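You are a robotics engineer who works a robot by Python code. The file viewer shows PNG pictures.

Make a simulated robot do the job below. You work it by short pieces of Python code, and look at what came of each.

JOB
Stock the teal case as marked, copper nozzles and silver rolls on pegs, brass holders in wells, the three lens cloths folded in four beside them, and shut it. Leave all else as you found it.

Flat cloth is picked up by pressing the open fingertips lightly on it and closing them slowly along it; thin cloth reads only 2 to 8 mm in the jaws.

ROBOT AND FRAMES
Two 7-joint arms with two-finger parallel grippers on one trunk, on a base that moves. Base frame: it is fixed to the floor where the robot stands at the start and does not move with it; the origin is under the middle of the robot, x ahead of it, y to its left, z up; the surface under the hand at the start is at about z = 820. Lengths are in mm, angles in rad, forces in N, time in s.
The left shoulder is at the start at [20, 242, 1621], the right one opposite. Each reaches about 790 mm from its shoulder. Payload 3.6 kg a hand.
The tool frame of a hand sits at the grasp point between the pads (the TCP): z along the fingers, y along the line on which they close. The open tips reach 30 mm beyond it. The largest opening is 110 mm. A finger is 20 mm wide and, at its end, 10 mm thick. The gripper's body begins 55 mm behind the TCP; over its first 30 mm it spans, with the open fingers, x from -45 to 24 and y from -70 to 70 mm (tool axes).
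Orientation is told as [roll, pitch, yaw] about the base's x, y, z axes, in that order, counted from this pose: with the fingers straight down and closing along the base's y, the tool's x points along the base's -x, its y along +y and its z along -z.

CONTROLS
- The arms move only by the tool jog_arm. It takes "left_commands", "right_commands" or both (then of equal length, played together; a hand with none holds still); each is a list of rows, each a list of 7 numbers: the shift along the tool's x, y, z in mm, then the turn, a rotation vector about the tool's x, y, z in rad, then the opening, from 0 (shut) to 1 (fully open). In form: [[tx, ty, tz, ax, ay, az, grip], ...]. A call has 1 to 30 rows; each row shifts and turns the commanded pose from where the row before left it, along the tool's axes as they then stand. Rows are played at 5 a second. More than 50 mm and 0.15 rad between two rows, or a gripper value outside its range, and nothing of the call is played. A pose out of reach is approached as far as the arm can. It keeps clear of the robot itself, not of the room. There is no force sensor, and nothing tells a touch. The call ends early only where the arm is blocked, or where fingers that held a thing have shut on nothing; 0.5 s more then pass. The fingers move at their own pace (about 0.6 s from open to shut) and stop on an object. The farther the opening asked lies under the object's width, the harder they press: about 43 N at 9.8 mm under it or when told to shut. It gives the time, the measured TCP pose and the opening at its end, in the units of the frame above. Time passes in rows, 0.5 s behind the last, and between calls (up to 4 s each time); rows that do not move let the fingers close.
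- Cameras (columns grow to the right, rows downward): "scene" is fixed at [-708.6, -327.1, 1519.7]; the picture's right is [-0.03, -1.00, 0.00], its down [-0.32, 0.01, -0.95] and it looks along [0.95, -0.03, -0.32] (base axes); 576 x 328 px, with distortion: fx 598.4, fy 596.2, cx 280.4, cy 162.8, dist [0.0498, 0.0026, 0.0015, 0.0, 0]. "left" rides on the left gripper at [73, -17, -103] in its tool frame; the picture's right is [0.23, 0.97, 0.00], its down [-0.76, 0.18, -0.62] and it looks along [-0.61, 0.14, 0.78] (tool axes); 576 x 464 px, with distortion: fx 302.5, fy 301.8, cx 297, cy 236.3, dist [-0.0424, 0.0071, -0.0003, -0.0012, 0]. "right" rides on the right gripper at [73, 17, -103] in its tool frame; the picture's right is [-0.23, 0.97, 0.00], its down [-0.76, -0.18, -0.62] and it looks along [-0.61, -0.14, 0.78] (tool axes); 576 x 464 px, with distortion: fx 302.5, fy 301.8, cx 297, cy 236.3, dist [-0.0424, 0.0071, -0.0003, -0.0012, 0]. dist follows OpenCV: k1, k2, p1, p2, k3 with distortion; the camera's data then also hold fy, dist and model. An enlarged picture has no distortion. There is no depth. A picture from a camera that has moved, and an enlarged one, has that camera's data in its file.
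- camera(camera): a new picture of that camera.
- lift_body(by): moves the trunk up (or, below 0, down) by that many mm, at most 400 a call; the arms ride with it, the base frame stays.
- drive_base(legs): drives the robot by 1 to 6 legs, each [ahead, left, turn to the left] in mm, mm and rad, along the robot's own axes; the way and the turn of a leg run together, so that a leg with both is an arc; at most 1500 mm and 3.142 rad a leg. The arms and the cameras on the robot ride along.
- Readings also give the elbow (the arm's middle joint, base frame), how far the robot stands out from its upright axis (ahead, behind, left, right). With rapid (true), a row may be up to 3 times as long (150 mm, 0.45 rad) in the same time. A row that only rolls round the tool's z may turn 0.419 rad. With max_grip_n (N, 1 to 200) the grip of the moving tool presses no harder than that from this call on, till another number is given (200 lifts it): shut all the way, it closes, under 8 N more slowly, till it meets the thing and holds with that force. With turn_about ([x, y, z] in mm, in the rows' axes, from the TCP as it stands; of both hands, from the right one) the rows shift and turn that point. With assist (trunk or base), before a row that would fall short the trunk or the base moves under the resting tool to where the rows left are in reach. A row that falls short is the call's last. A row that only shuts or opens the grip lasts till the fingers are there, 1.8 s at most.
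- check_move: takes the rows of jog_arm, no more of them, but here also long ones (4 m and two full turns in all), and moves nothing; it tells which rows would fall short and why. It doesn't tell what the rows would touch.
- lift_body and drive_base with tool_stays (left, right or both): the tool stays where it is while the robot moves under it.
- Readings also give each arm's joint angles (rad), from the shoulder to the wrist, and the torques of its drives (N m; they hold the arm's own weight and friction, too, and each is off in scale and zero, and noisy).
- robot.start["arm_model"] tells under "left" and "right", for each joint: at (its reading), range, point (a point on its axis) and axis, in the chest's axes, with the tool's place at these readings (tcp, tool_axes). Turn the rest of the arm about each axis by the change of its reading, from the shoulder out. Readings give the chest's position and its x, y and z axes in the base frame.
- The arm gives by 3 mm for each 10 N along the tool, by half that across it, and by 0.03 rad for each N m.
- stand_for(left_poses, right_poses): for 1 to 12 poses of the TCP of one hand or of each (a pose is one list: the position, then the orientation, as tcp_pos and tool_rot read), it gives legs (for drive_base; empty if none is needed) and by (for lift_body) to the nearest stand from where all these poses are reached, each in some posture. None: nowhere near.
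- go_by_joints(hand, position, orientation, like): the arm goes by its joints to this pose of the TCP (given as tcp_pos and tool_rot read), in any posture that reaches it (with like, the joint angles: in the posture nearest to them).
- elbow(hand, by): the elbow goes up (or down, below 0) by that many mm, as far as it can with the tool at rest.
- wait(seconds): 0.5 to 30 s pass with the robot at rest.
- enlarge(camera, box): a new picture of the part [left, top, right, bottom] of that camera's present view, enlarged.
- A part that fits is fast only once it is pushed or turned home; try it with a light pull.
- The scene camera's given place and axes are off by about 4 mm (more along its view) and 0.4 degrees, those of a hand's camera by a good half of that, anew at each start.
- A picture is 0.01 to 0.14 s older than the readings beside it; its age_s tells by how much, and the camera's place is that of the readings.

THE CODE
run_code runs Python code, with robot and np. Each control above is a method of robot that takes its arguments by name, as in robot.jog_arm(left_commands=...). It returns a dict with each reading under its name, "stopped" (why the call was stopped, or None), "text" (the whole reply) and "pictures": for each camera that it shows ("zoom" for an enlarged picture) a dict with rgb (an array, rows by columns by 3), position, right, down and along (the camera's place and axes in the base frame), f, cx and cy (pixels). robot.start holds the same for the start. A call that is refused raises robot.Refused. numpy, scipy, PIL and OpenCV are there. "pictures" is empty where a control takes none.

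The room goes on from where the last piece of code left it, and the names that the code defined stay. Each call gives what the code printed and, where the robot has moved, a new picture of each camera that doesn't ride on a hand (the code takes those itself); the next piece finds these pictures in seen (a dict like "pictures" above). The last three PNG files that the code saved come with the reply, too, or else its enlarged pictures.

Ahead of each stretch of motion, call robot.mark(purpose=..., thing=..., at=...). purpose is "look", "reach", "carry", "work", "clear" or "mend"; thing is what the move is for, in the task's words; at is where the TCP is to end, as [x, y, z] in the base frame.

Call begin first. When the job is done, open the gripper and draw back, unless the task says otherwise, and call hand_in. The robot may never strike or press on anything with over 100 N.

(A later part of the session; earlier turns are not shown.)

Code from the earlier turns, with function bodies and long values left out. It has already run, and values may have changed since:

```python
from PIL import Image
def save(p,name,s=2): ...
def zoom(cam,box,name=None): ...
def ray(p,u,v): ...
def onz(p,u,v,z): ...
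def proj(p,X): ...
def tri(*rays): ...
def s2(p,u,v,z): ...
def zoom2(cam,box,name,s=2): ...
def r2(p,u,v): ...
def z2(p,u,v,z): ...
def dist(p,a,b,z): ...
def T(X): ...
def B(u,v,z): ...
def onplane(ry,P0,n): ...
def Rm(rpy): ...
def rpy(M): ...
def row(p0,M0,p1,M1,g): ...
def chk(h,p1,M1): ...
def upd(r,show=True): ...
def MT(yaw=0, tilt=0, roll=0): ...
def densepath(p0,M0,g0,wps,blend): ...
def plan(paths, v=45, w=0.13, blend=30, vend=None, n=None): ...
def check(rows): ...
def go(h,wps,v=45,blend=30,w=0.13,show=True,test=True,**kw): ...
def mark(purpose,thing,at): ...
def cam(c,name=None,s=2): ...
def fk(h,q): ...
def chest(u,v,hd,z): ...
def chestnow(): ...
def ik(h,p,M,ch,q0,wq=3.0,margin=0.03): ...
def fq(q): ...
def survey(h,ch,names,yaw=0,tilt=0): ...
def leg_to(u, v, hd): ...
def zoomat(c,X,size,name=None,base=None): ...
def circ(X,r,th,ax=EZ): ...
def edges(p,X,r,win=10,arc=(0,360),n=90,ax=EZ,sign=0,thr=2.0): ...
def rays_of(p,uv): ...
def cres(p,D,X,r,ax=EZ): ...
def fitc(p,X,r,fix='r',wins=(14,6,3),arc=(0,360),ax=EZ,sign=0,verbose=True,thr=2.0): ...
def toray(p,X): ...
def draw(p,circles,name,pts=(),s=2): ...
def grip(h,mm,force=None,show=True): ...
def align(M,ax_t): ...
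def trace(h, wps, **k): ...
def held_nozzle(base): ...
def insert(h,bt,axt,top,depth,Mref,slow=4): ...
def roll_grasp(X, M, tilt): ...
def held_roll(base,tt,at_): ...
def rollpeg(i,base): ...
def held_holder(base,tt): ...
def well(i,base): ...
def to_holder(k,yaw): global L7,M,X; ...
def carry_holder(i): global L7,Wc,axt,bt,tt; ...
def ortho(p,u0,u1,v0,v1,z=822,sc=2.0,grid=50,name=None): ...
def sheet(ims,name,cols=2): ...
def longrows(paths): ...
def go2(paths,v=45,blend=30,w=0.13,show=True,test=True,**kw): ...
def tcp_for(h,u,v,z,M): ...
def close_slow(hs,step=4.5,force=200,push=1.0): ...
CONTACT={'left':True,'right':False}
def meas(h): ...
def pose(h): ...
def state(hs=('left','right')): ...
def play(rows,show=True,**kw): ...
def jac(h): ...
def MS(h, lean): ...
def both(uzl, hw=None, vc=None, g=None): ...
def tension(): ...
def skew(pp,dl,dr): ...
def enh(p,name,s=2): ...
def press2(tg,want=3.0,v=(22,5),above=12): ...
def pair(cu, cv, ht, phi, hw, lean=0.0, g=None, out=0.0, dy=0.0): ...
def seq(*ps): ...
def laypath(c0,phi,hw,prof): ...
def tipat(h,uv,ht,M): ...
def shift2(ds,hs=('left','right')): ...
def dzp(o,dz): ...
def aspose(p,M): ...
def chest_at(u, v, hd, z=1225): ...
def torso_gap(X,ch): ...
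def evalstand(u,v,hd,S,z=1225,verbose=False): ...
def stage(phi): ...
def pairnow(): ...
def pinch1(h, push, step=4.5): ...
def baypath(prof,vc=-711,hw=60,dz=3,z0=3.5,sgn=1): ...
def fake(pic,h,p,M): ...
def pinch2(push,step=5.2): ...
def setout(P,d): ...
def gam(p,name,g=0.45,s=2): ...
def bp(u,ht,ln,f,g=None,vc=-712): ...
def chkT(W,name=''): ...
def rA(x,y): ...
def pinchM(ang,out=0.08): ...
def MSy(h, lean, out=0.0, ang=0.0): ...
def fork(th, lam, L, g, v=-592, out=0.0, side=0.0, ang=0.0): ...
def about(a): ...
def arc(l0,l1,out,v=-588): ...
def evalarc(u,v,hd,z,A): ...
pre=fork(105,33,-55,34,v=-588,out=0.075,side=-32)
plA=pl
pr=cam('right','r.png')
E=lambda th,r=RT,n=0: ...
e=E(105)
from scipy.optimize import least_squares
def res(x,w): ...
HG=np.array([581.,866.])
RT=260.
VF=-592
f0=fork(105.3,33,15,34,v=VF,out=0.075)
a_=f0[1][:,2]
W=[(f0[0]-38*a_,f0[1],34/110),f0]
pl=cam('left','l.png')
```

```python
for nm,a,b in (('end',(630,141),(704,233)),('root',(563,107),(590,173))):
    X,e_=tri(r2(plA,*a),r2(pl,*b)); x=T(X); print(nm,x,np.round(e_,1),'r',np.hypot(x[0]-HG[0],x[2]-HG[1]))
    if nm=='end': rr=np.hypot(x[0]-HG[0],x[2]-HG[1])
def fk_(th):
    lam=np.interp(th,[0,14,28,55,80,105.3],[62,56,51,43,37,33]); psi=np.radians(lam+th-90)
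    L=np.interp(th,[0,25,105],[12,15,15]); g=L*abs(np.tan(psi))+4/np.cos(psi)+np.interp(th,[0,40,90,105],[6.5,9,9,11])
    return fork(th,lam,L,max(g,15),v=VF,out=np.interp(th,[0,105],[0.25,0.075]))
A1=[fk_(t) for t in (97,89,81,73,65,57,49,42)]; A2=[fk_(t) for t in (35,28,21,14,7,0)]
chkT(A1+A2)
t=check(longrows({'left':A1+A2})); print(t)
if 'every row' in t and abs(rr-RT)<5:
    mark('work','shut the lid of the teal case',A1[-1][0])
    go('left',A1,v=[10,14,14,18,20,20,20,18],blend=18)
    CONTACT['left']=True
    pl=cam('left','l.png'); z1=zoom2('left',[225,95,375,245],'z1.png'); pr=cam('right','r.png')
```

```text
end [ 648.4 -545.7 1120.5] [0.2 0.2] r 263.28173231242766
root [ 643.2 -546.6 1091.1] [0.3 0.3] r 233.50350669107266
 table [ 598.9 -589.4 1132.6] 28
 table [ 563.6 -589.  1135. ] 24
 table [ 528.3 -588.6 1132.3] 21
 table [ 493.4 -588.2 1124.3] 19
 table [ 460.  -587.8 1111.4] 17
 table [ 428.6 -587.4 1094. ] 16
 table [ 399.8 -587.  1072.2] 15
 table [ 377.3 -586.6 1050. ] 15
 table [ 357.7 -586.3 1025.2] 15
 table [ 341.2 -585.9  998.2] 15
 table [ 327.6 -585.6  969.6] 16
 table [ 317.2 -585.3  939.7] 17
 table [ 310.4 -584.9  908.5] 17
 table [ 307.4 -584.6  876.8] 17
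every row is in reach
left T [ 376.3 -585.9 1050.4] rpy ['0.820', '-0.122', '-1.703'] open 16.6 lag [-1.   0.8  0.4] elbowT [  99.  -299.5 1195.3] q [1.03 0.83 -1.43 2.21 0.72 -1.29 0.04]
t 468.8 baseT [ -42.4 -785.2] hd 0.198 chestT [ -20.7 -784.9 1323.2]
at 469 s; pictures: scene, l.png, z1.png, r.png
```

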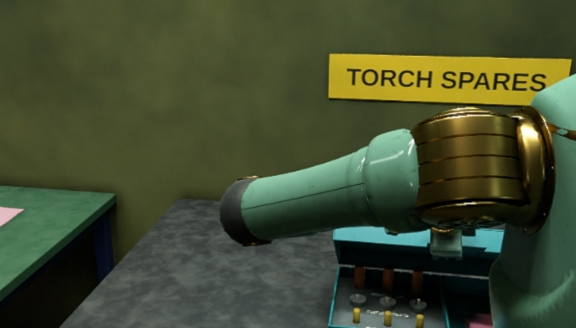

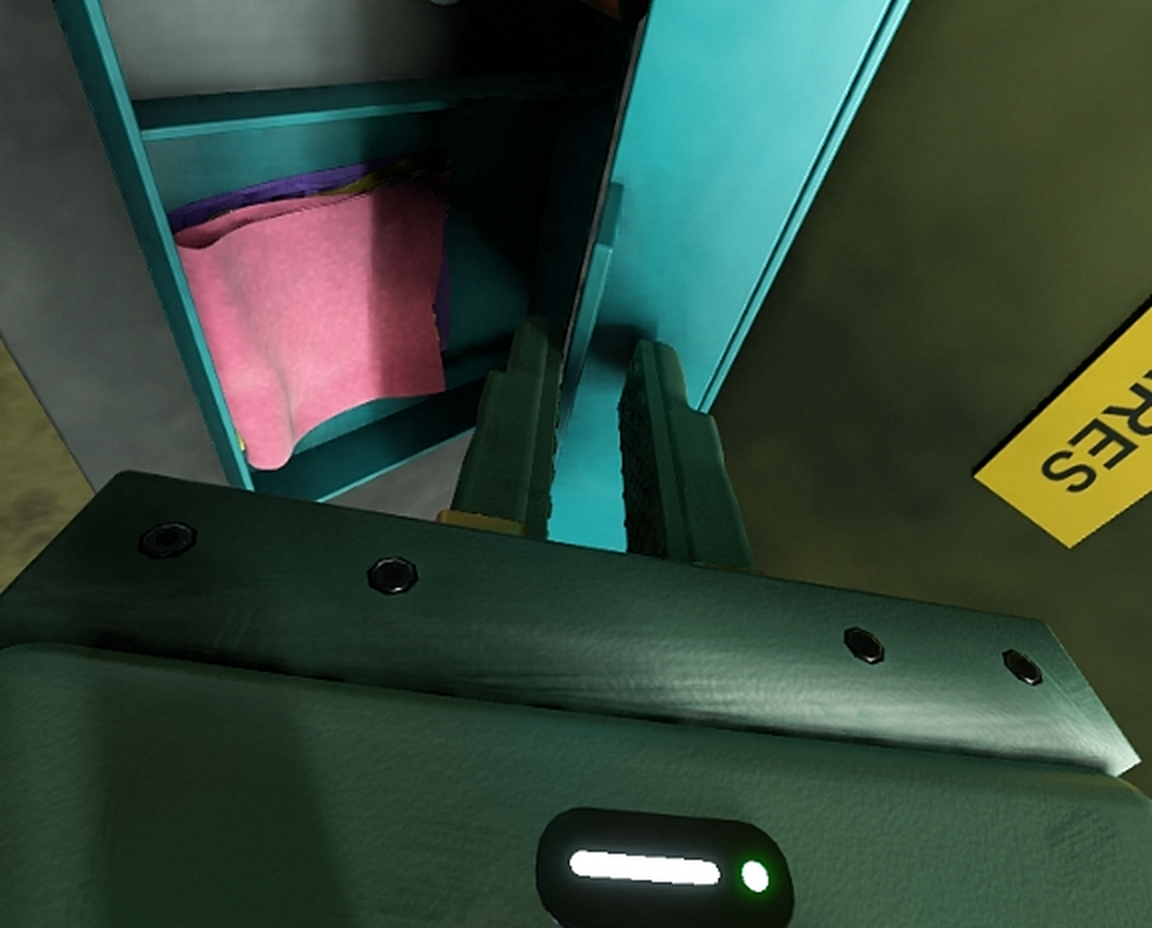

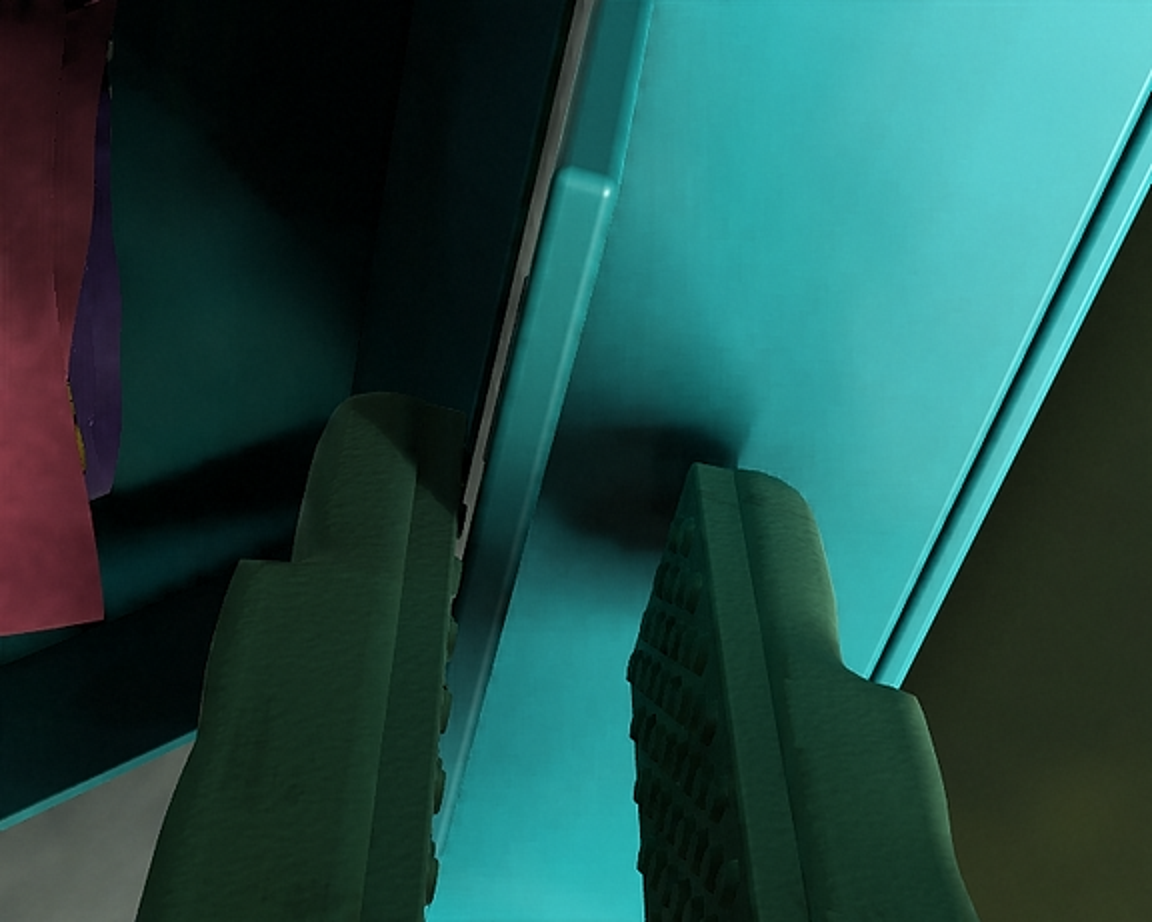

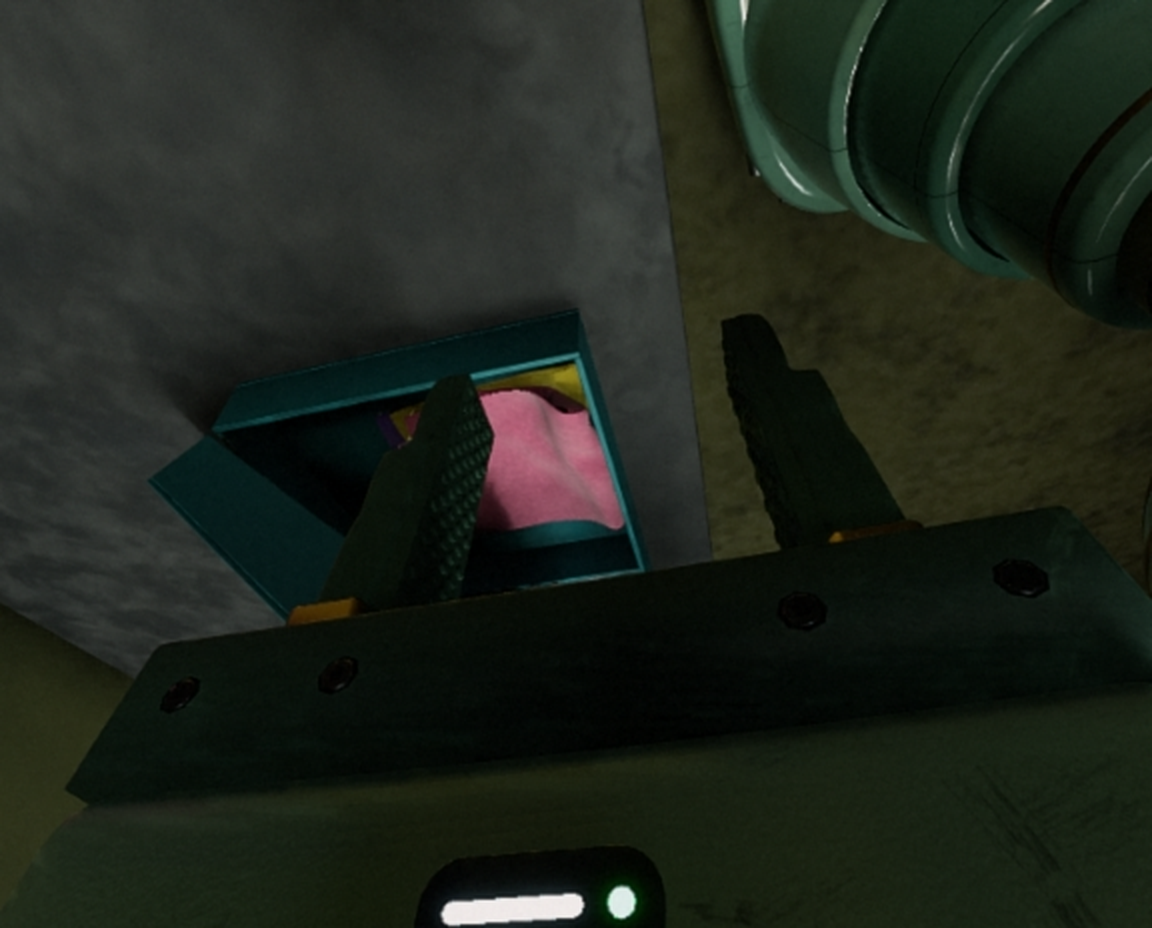

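```python
RT=262.
A2=[fk_(t) for t in (35,28,21,14,7,2.5,-0.2)]
chkT(A2)
mark('work','shut the lid of the teal case',A2[-1][0])
go('left',A2,v=[20,20,20,20,16,10,5],blend=14)
pl=cam('left','l.png'); z1=zoom2('left',[225,95,375,245],'z1.png'); pr=cam('right','r.png')
```

```text
table [ 356.  -586.3 1026.4] 15
 table [ 339.4 -585.9  999.2] 15
 table [ 325.7 -585.6  970.3] 16
 table [ 315.3 -585.3  940.1] 17
 table [ 308.4 -584.9  908.8] 17
 table [ 306.1 -584.7  888.3] 17
 table [ 305.4 -584.6  875.9] 17
left T [ 304.6 -584.1  879.9] rpy ['1.100', '-0.108', '-1.793'] open 17.0 lag [-0.8  0.4  4. ] elbowT [   9.2 -323.6 1108.2] q [0.48 0.81 -1.50 1.86 -0.58 -0.83 0.47]
t 471.9 baseT [ -42.4 -785.2] hd 0.198 chestT [ -21.7 -784.8 1323.7]
at 472 s; pictures: scene, l.png, z1.png, r.png
```

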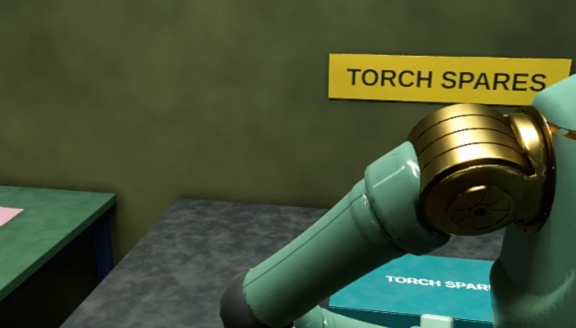

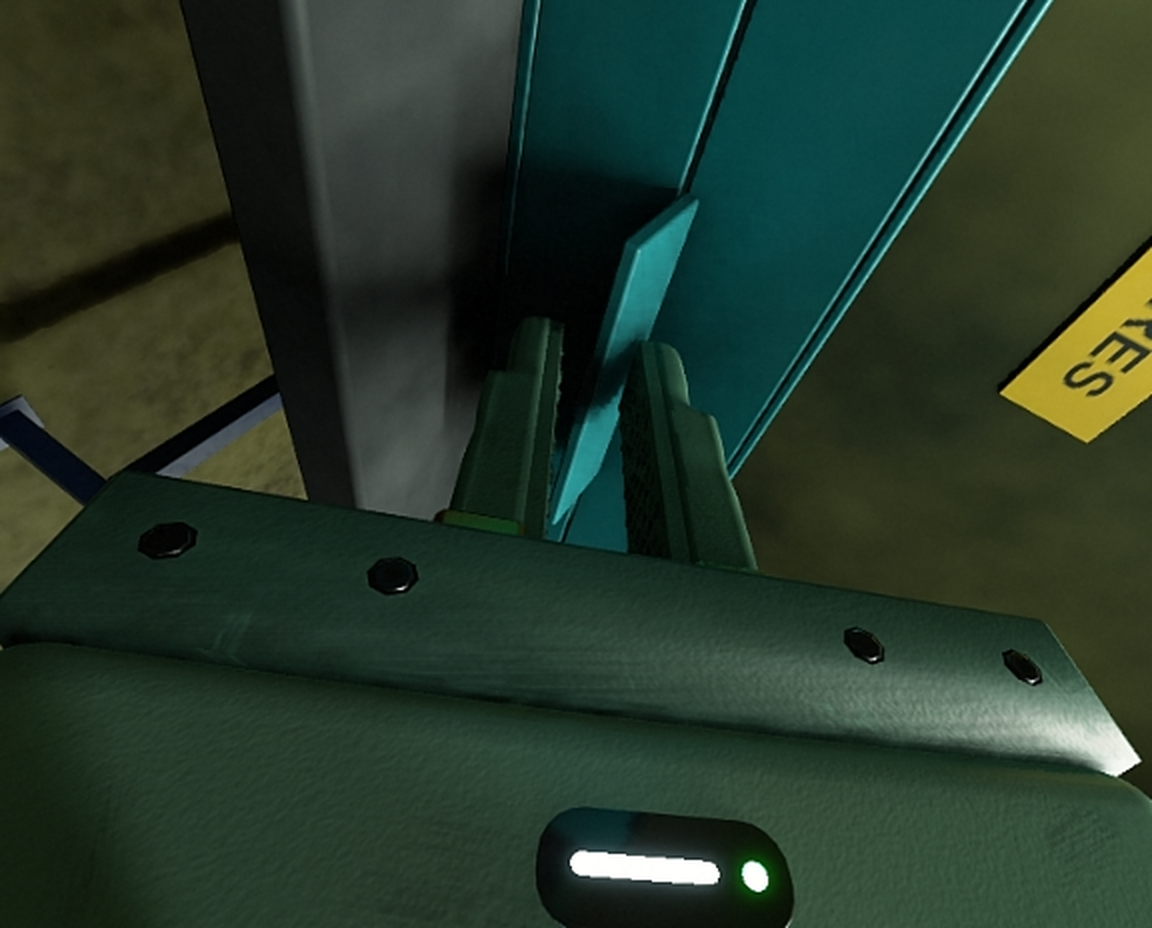

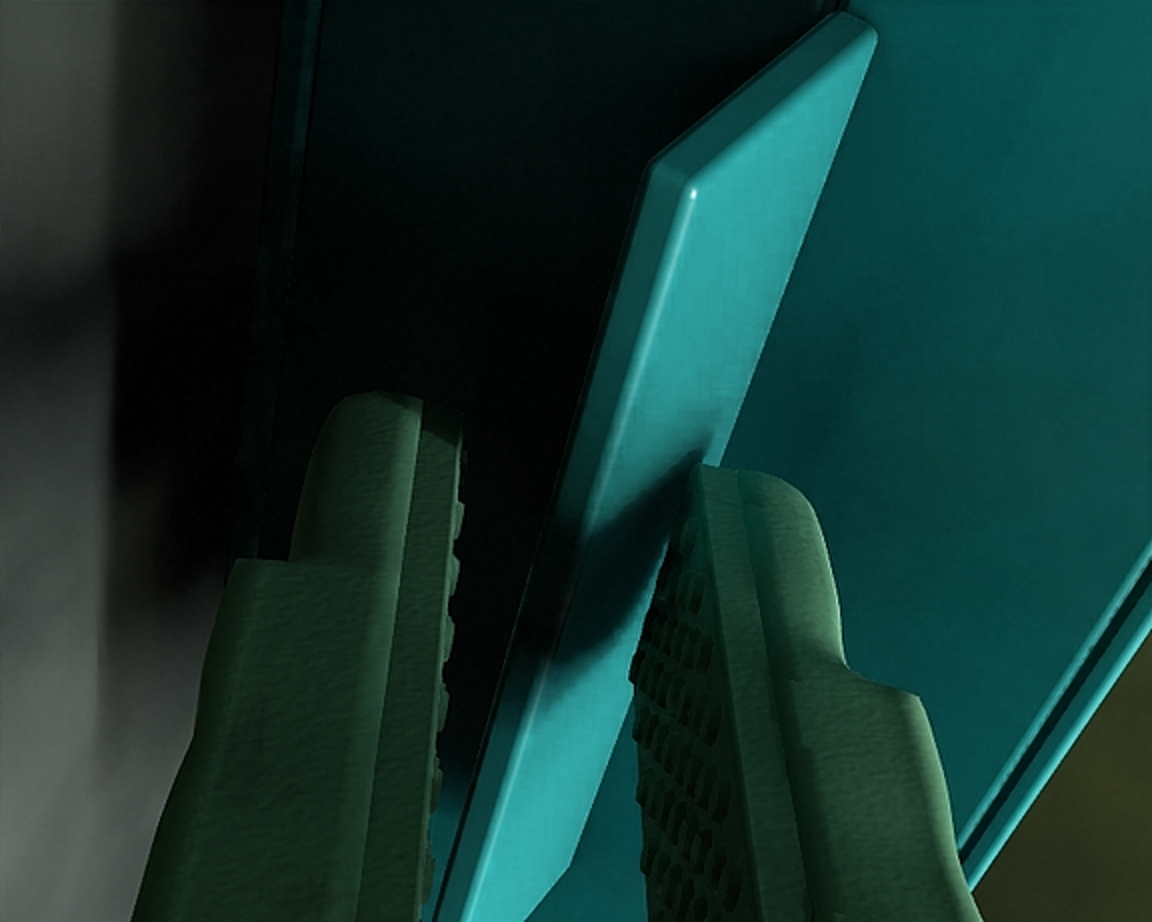

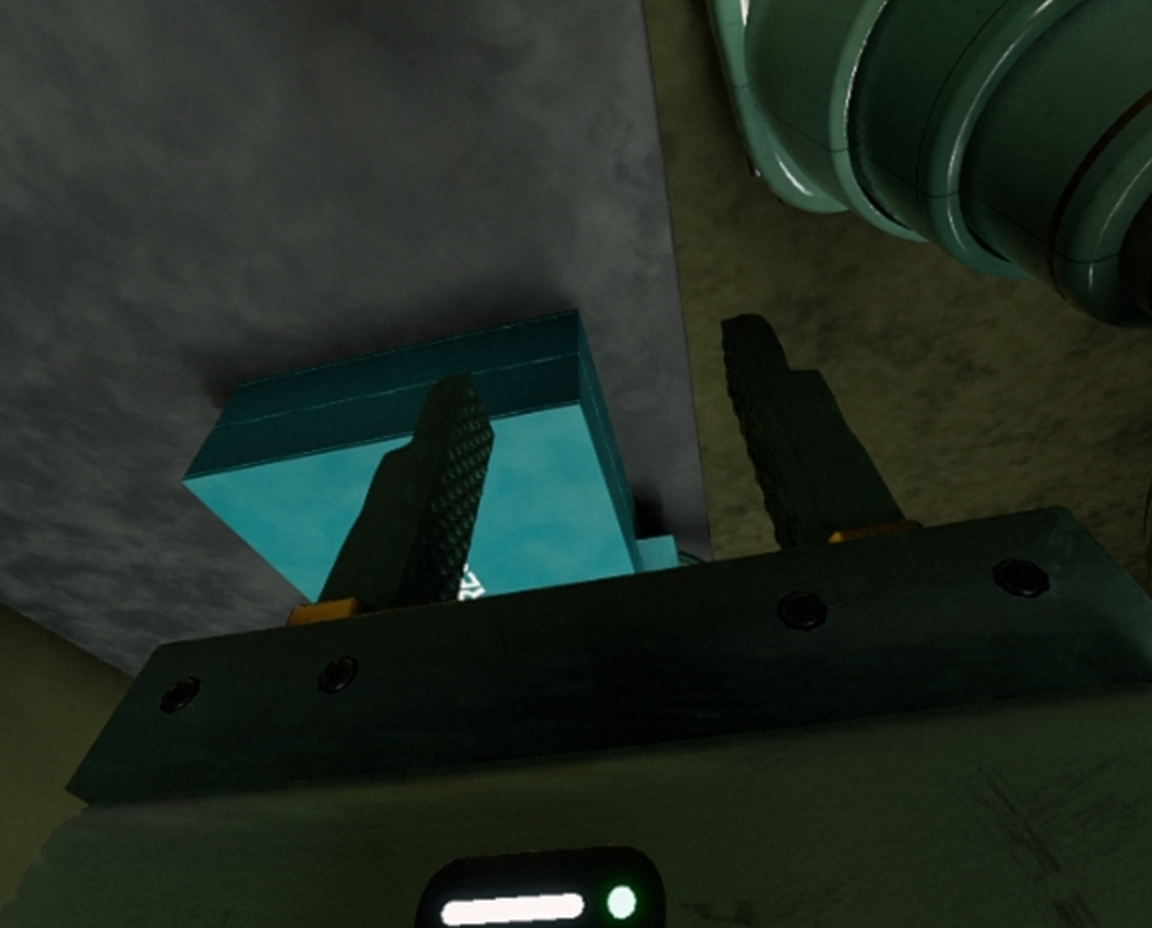

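```python
p0,M0=pose('left'); a_=M0[:,2]; pr0,Mr0=meas('right')
p1=p0+B(0,0,5)
P={'left':[(p1,M0,22/110),(p1-42*a_,M0,30/110),(B(270,-545,990),MSy('left',0.7,0.2),1.0)],
   'right':[(pr0,Mr0,60/110),(pr0,Mr0,70/110),(pr0,Mr0,1.0)]}
for h in P: chkT(P[h],h)
t=check(plan(P,v=[5,16,32],blend=12)); print(t)
if 'every row' in t:
    mark('clear','lid of the teal case',P['left'][-1][0])
    go2(P,v=[5,16,32],blend=12)
    CONTACT['left']=False
    pl=cam('left'); gam(pl,'l.png',0.7); pr=cam('right'); gam(pr,'r.png',0.7); zs=zoom2('scene',[300,215,520,328],'zs.png')
```

```text
left table [ 305.4 -584.6  880.9] 22
left table [ 269.5 -574.2  900. ] 30
left table [ 270. -545.  990.] 110
right table [ 320.  -924.2 1046. ] 60
right table [ 320.  -924.2 1046. ] 70
right table [ 320.  -924.2 1046. ] 110
every row is in reach
left T [ 269.2 -544.6  991.1] rpy ['0.714', '-0.152', '-1.702'] open 109.7 lag [-0.8  0.4  1.1] elbowT [  12.7 -261.4 1204.1] q [0.83 1.10 -1.52 2.39 0.50 -1.13 0.07]
right T [ 319.7 -924.9 1045.2] rpy ['-0.005', '-0.150', '1.579'] open 109.9 lag [-0.2 -0.8 -0.8] elbowT [  253.3 -1235.5  1234. ] q [1.07 1.04 -1.29 2.32 1.79 -1.75 0.40]
t 474.7 baseT [ -42.4 -785.2] hd 0.198 chestT [ -20.7 -784.9 1323.4]
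at 475 s; pictures: scene, l.png, r.png, zs.png
```

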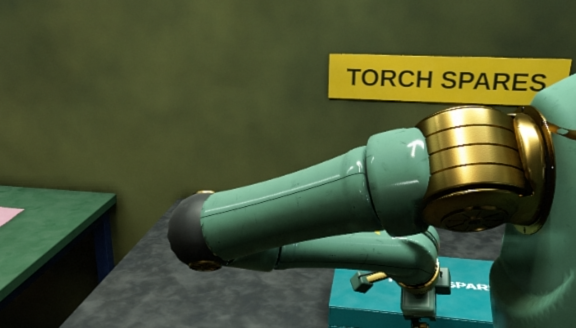

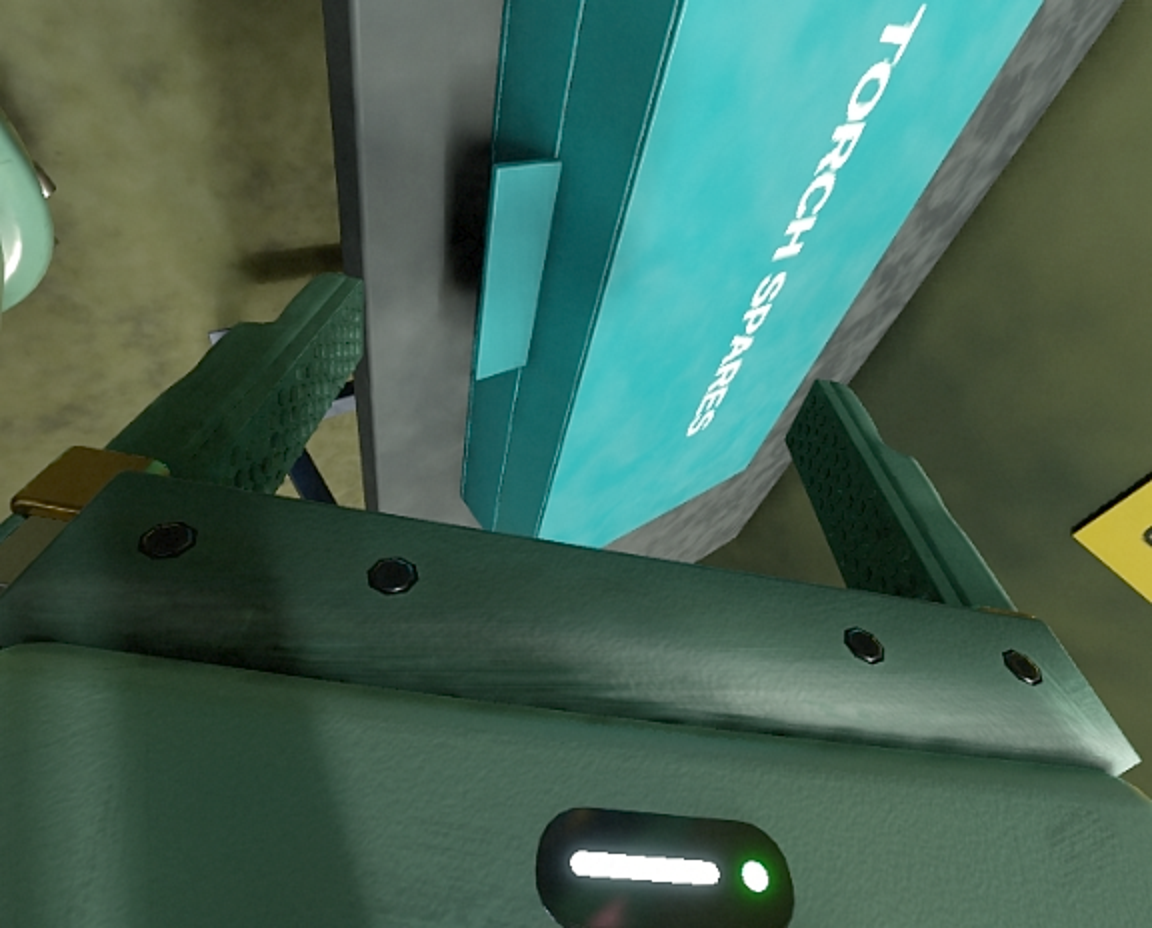

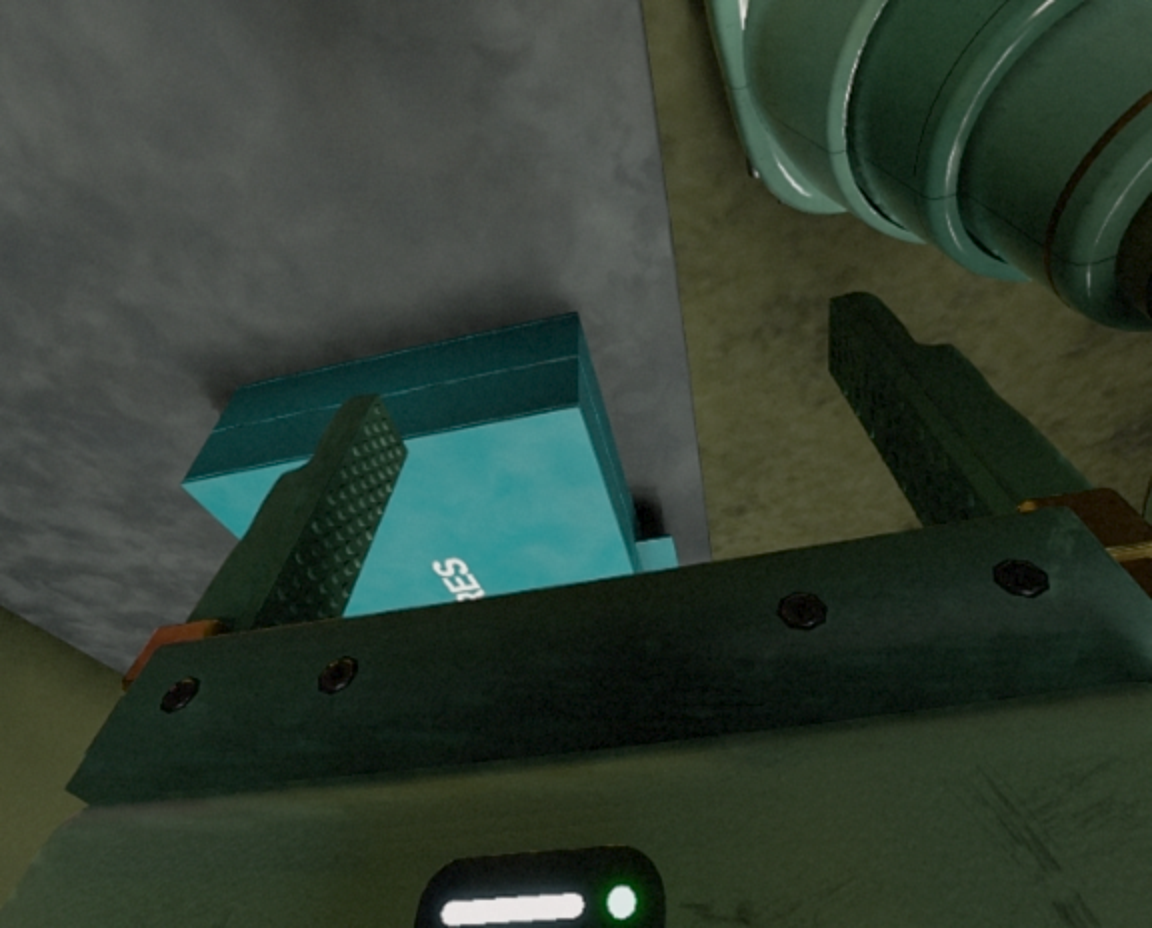

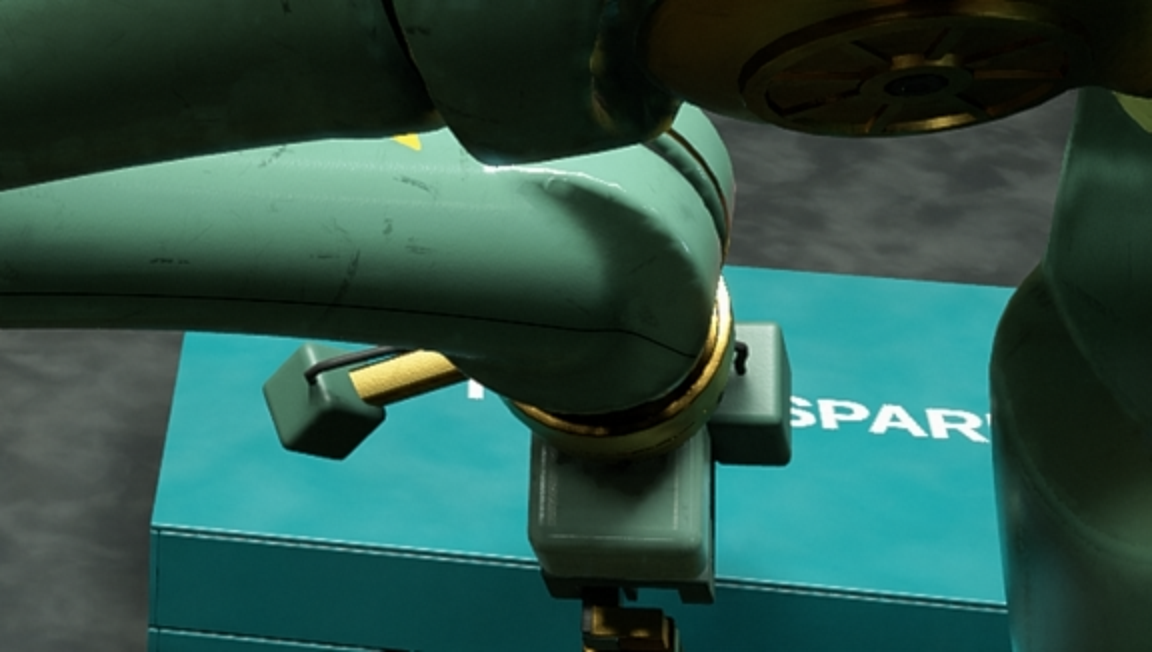

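```python
z1=zoom('left',[225,10,335,98]); gam(z1,'z1.png',0.6)
ps=robot.camera(camera='scene')['pictures']['scene']
s0=robot.start['pictures']['scene']['rgb']
Image.fromarray(np.vstack([s0,ps['rgb']])).resize((1008,1148),Image.BICUBIC).save('cmp.png')
print('front right foot',T(z2(pr,577,313,820)),'back right foot',T(z2(pr,236,388,820)))
```

```text
front right foot [ 347.1 -818.8  820. ] back right foot [ 577.9 -818.3  820. ]
at 475 s; pictures: z1.png, cmp.png
```

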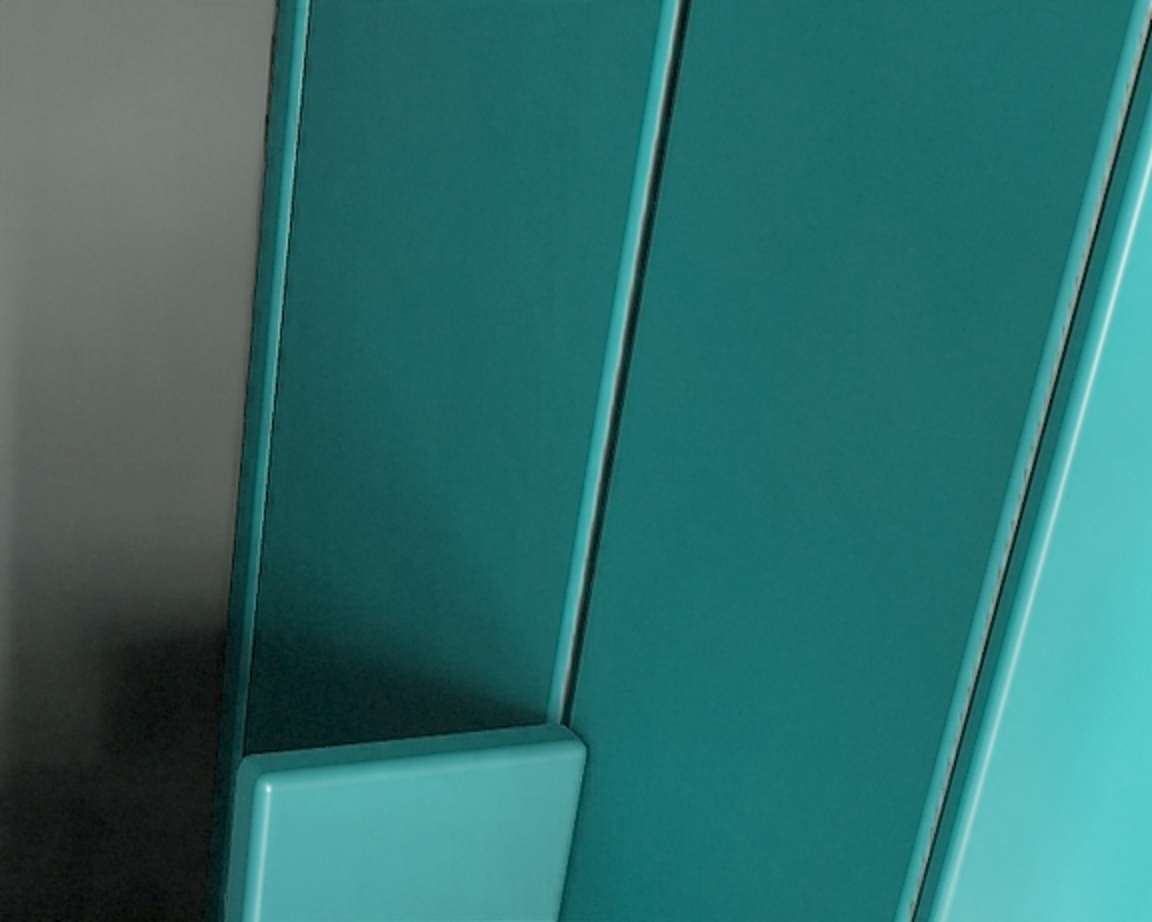

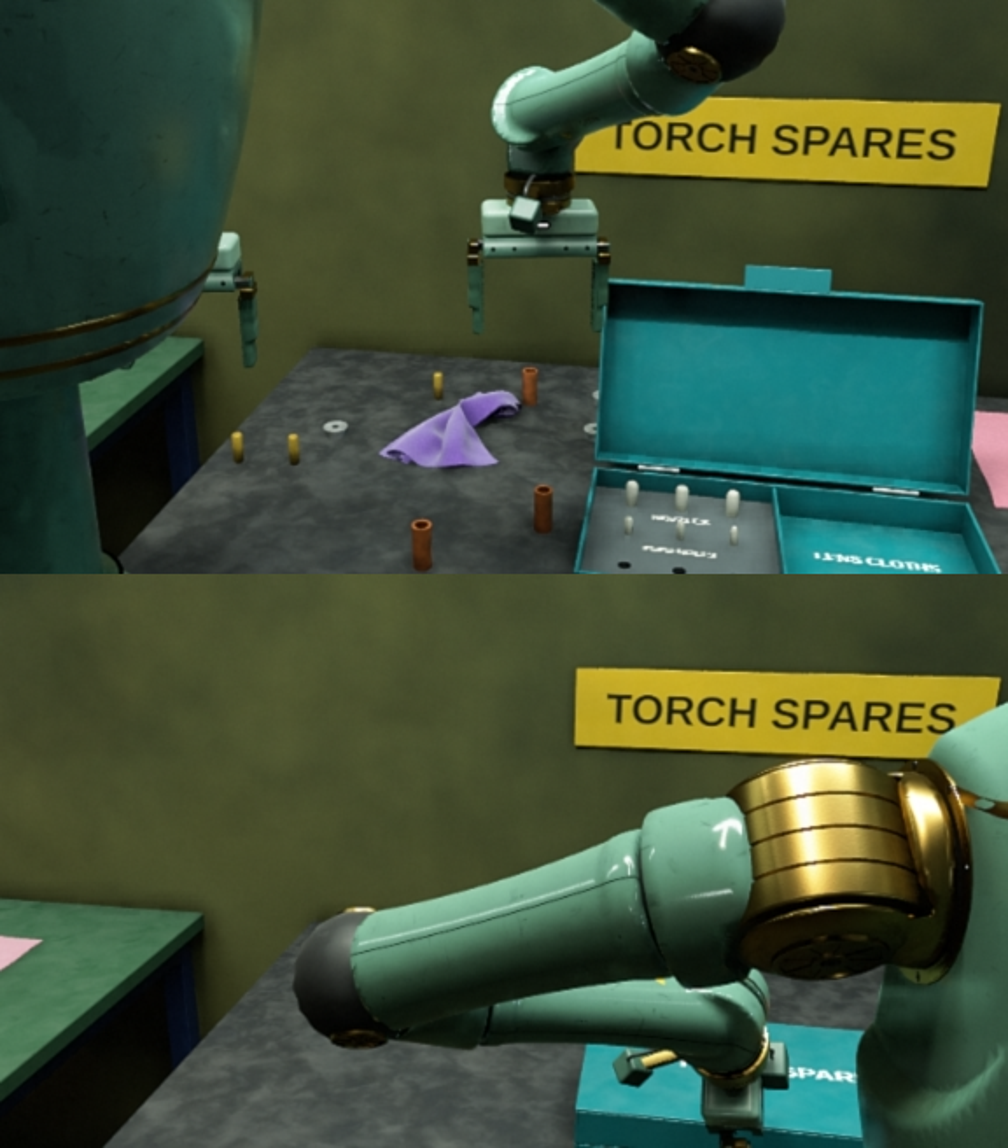

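Request:
hand_in()

```text
Handed in.
```

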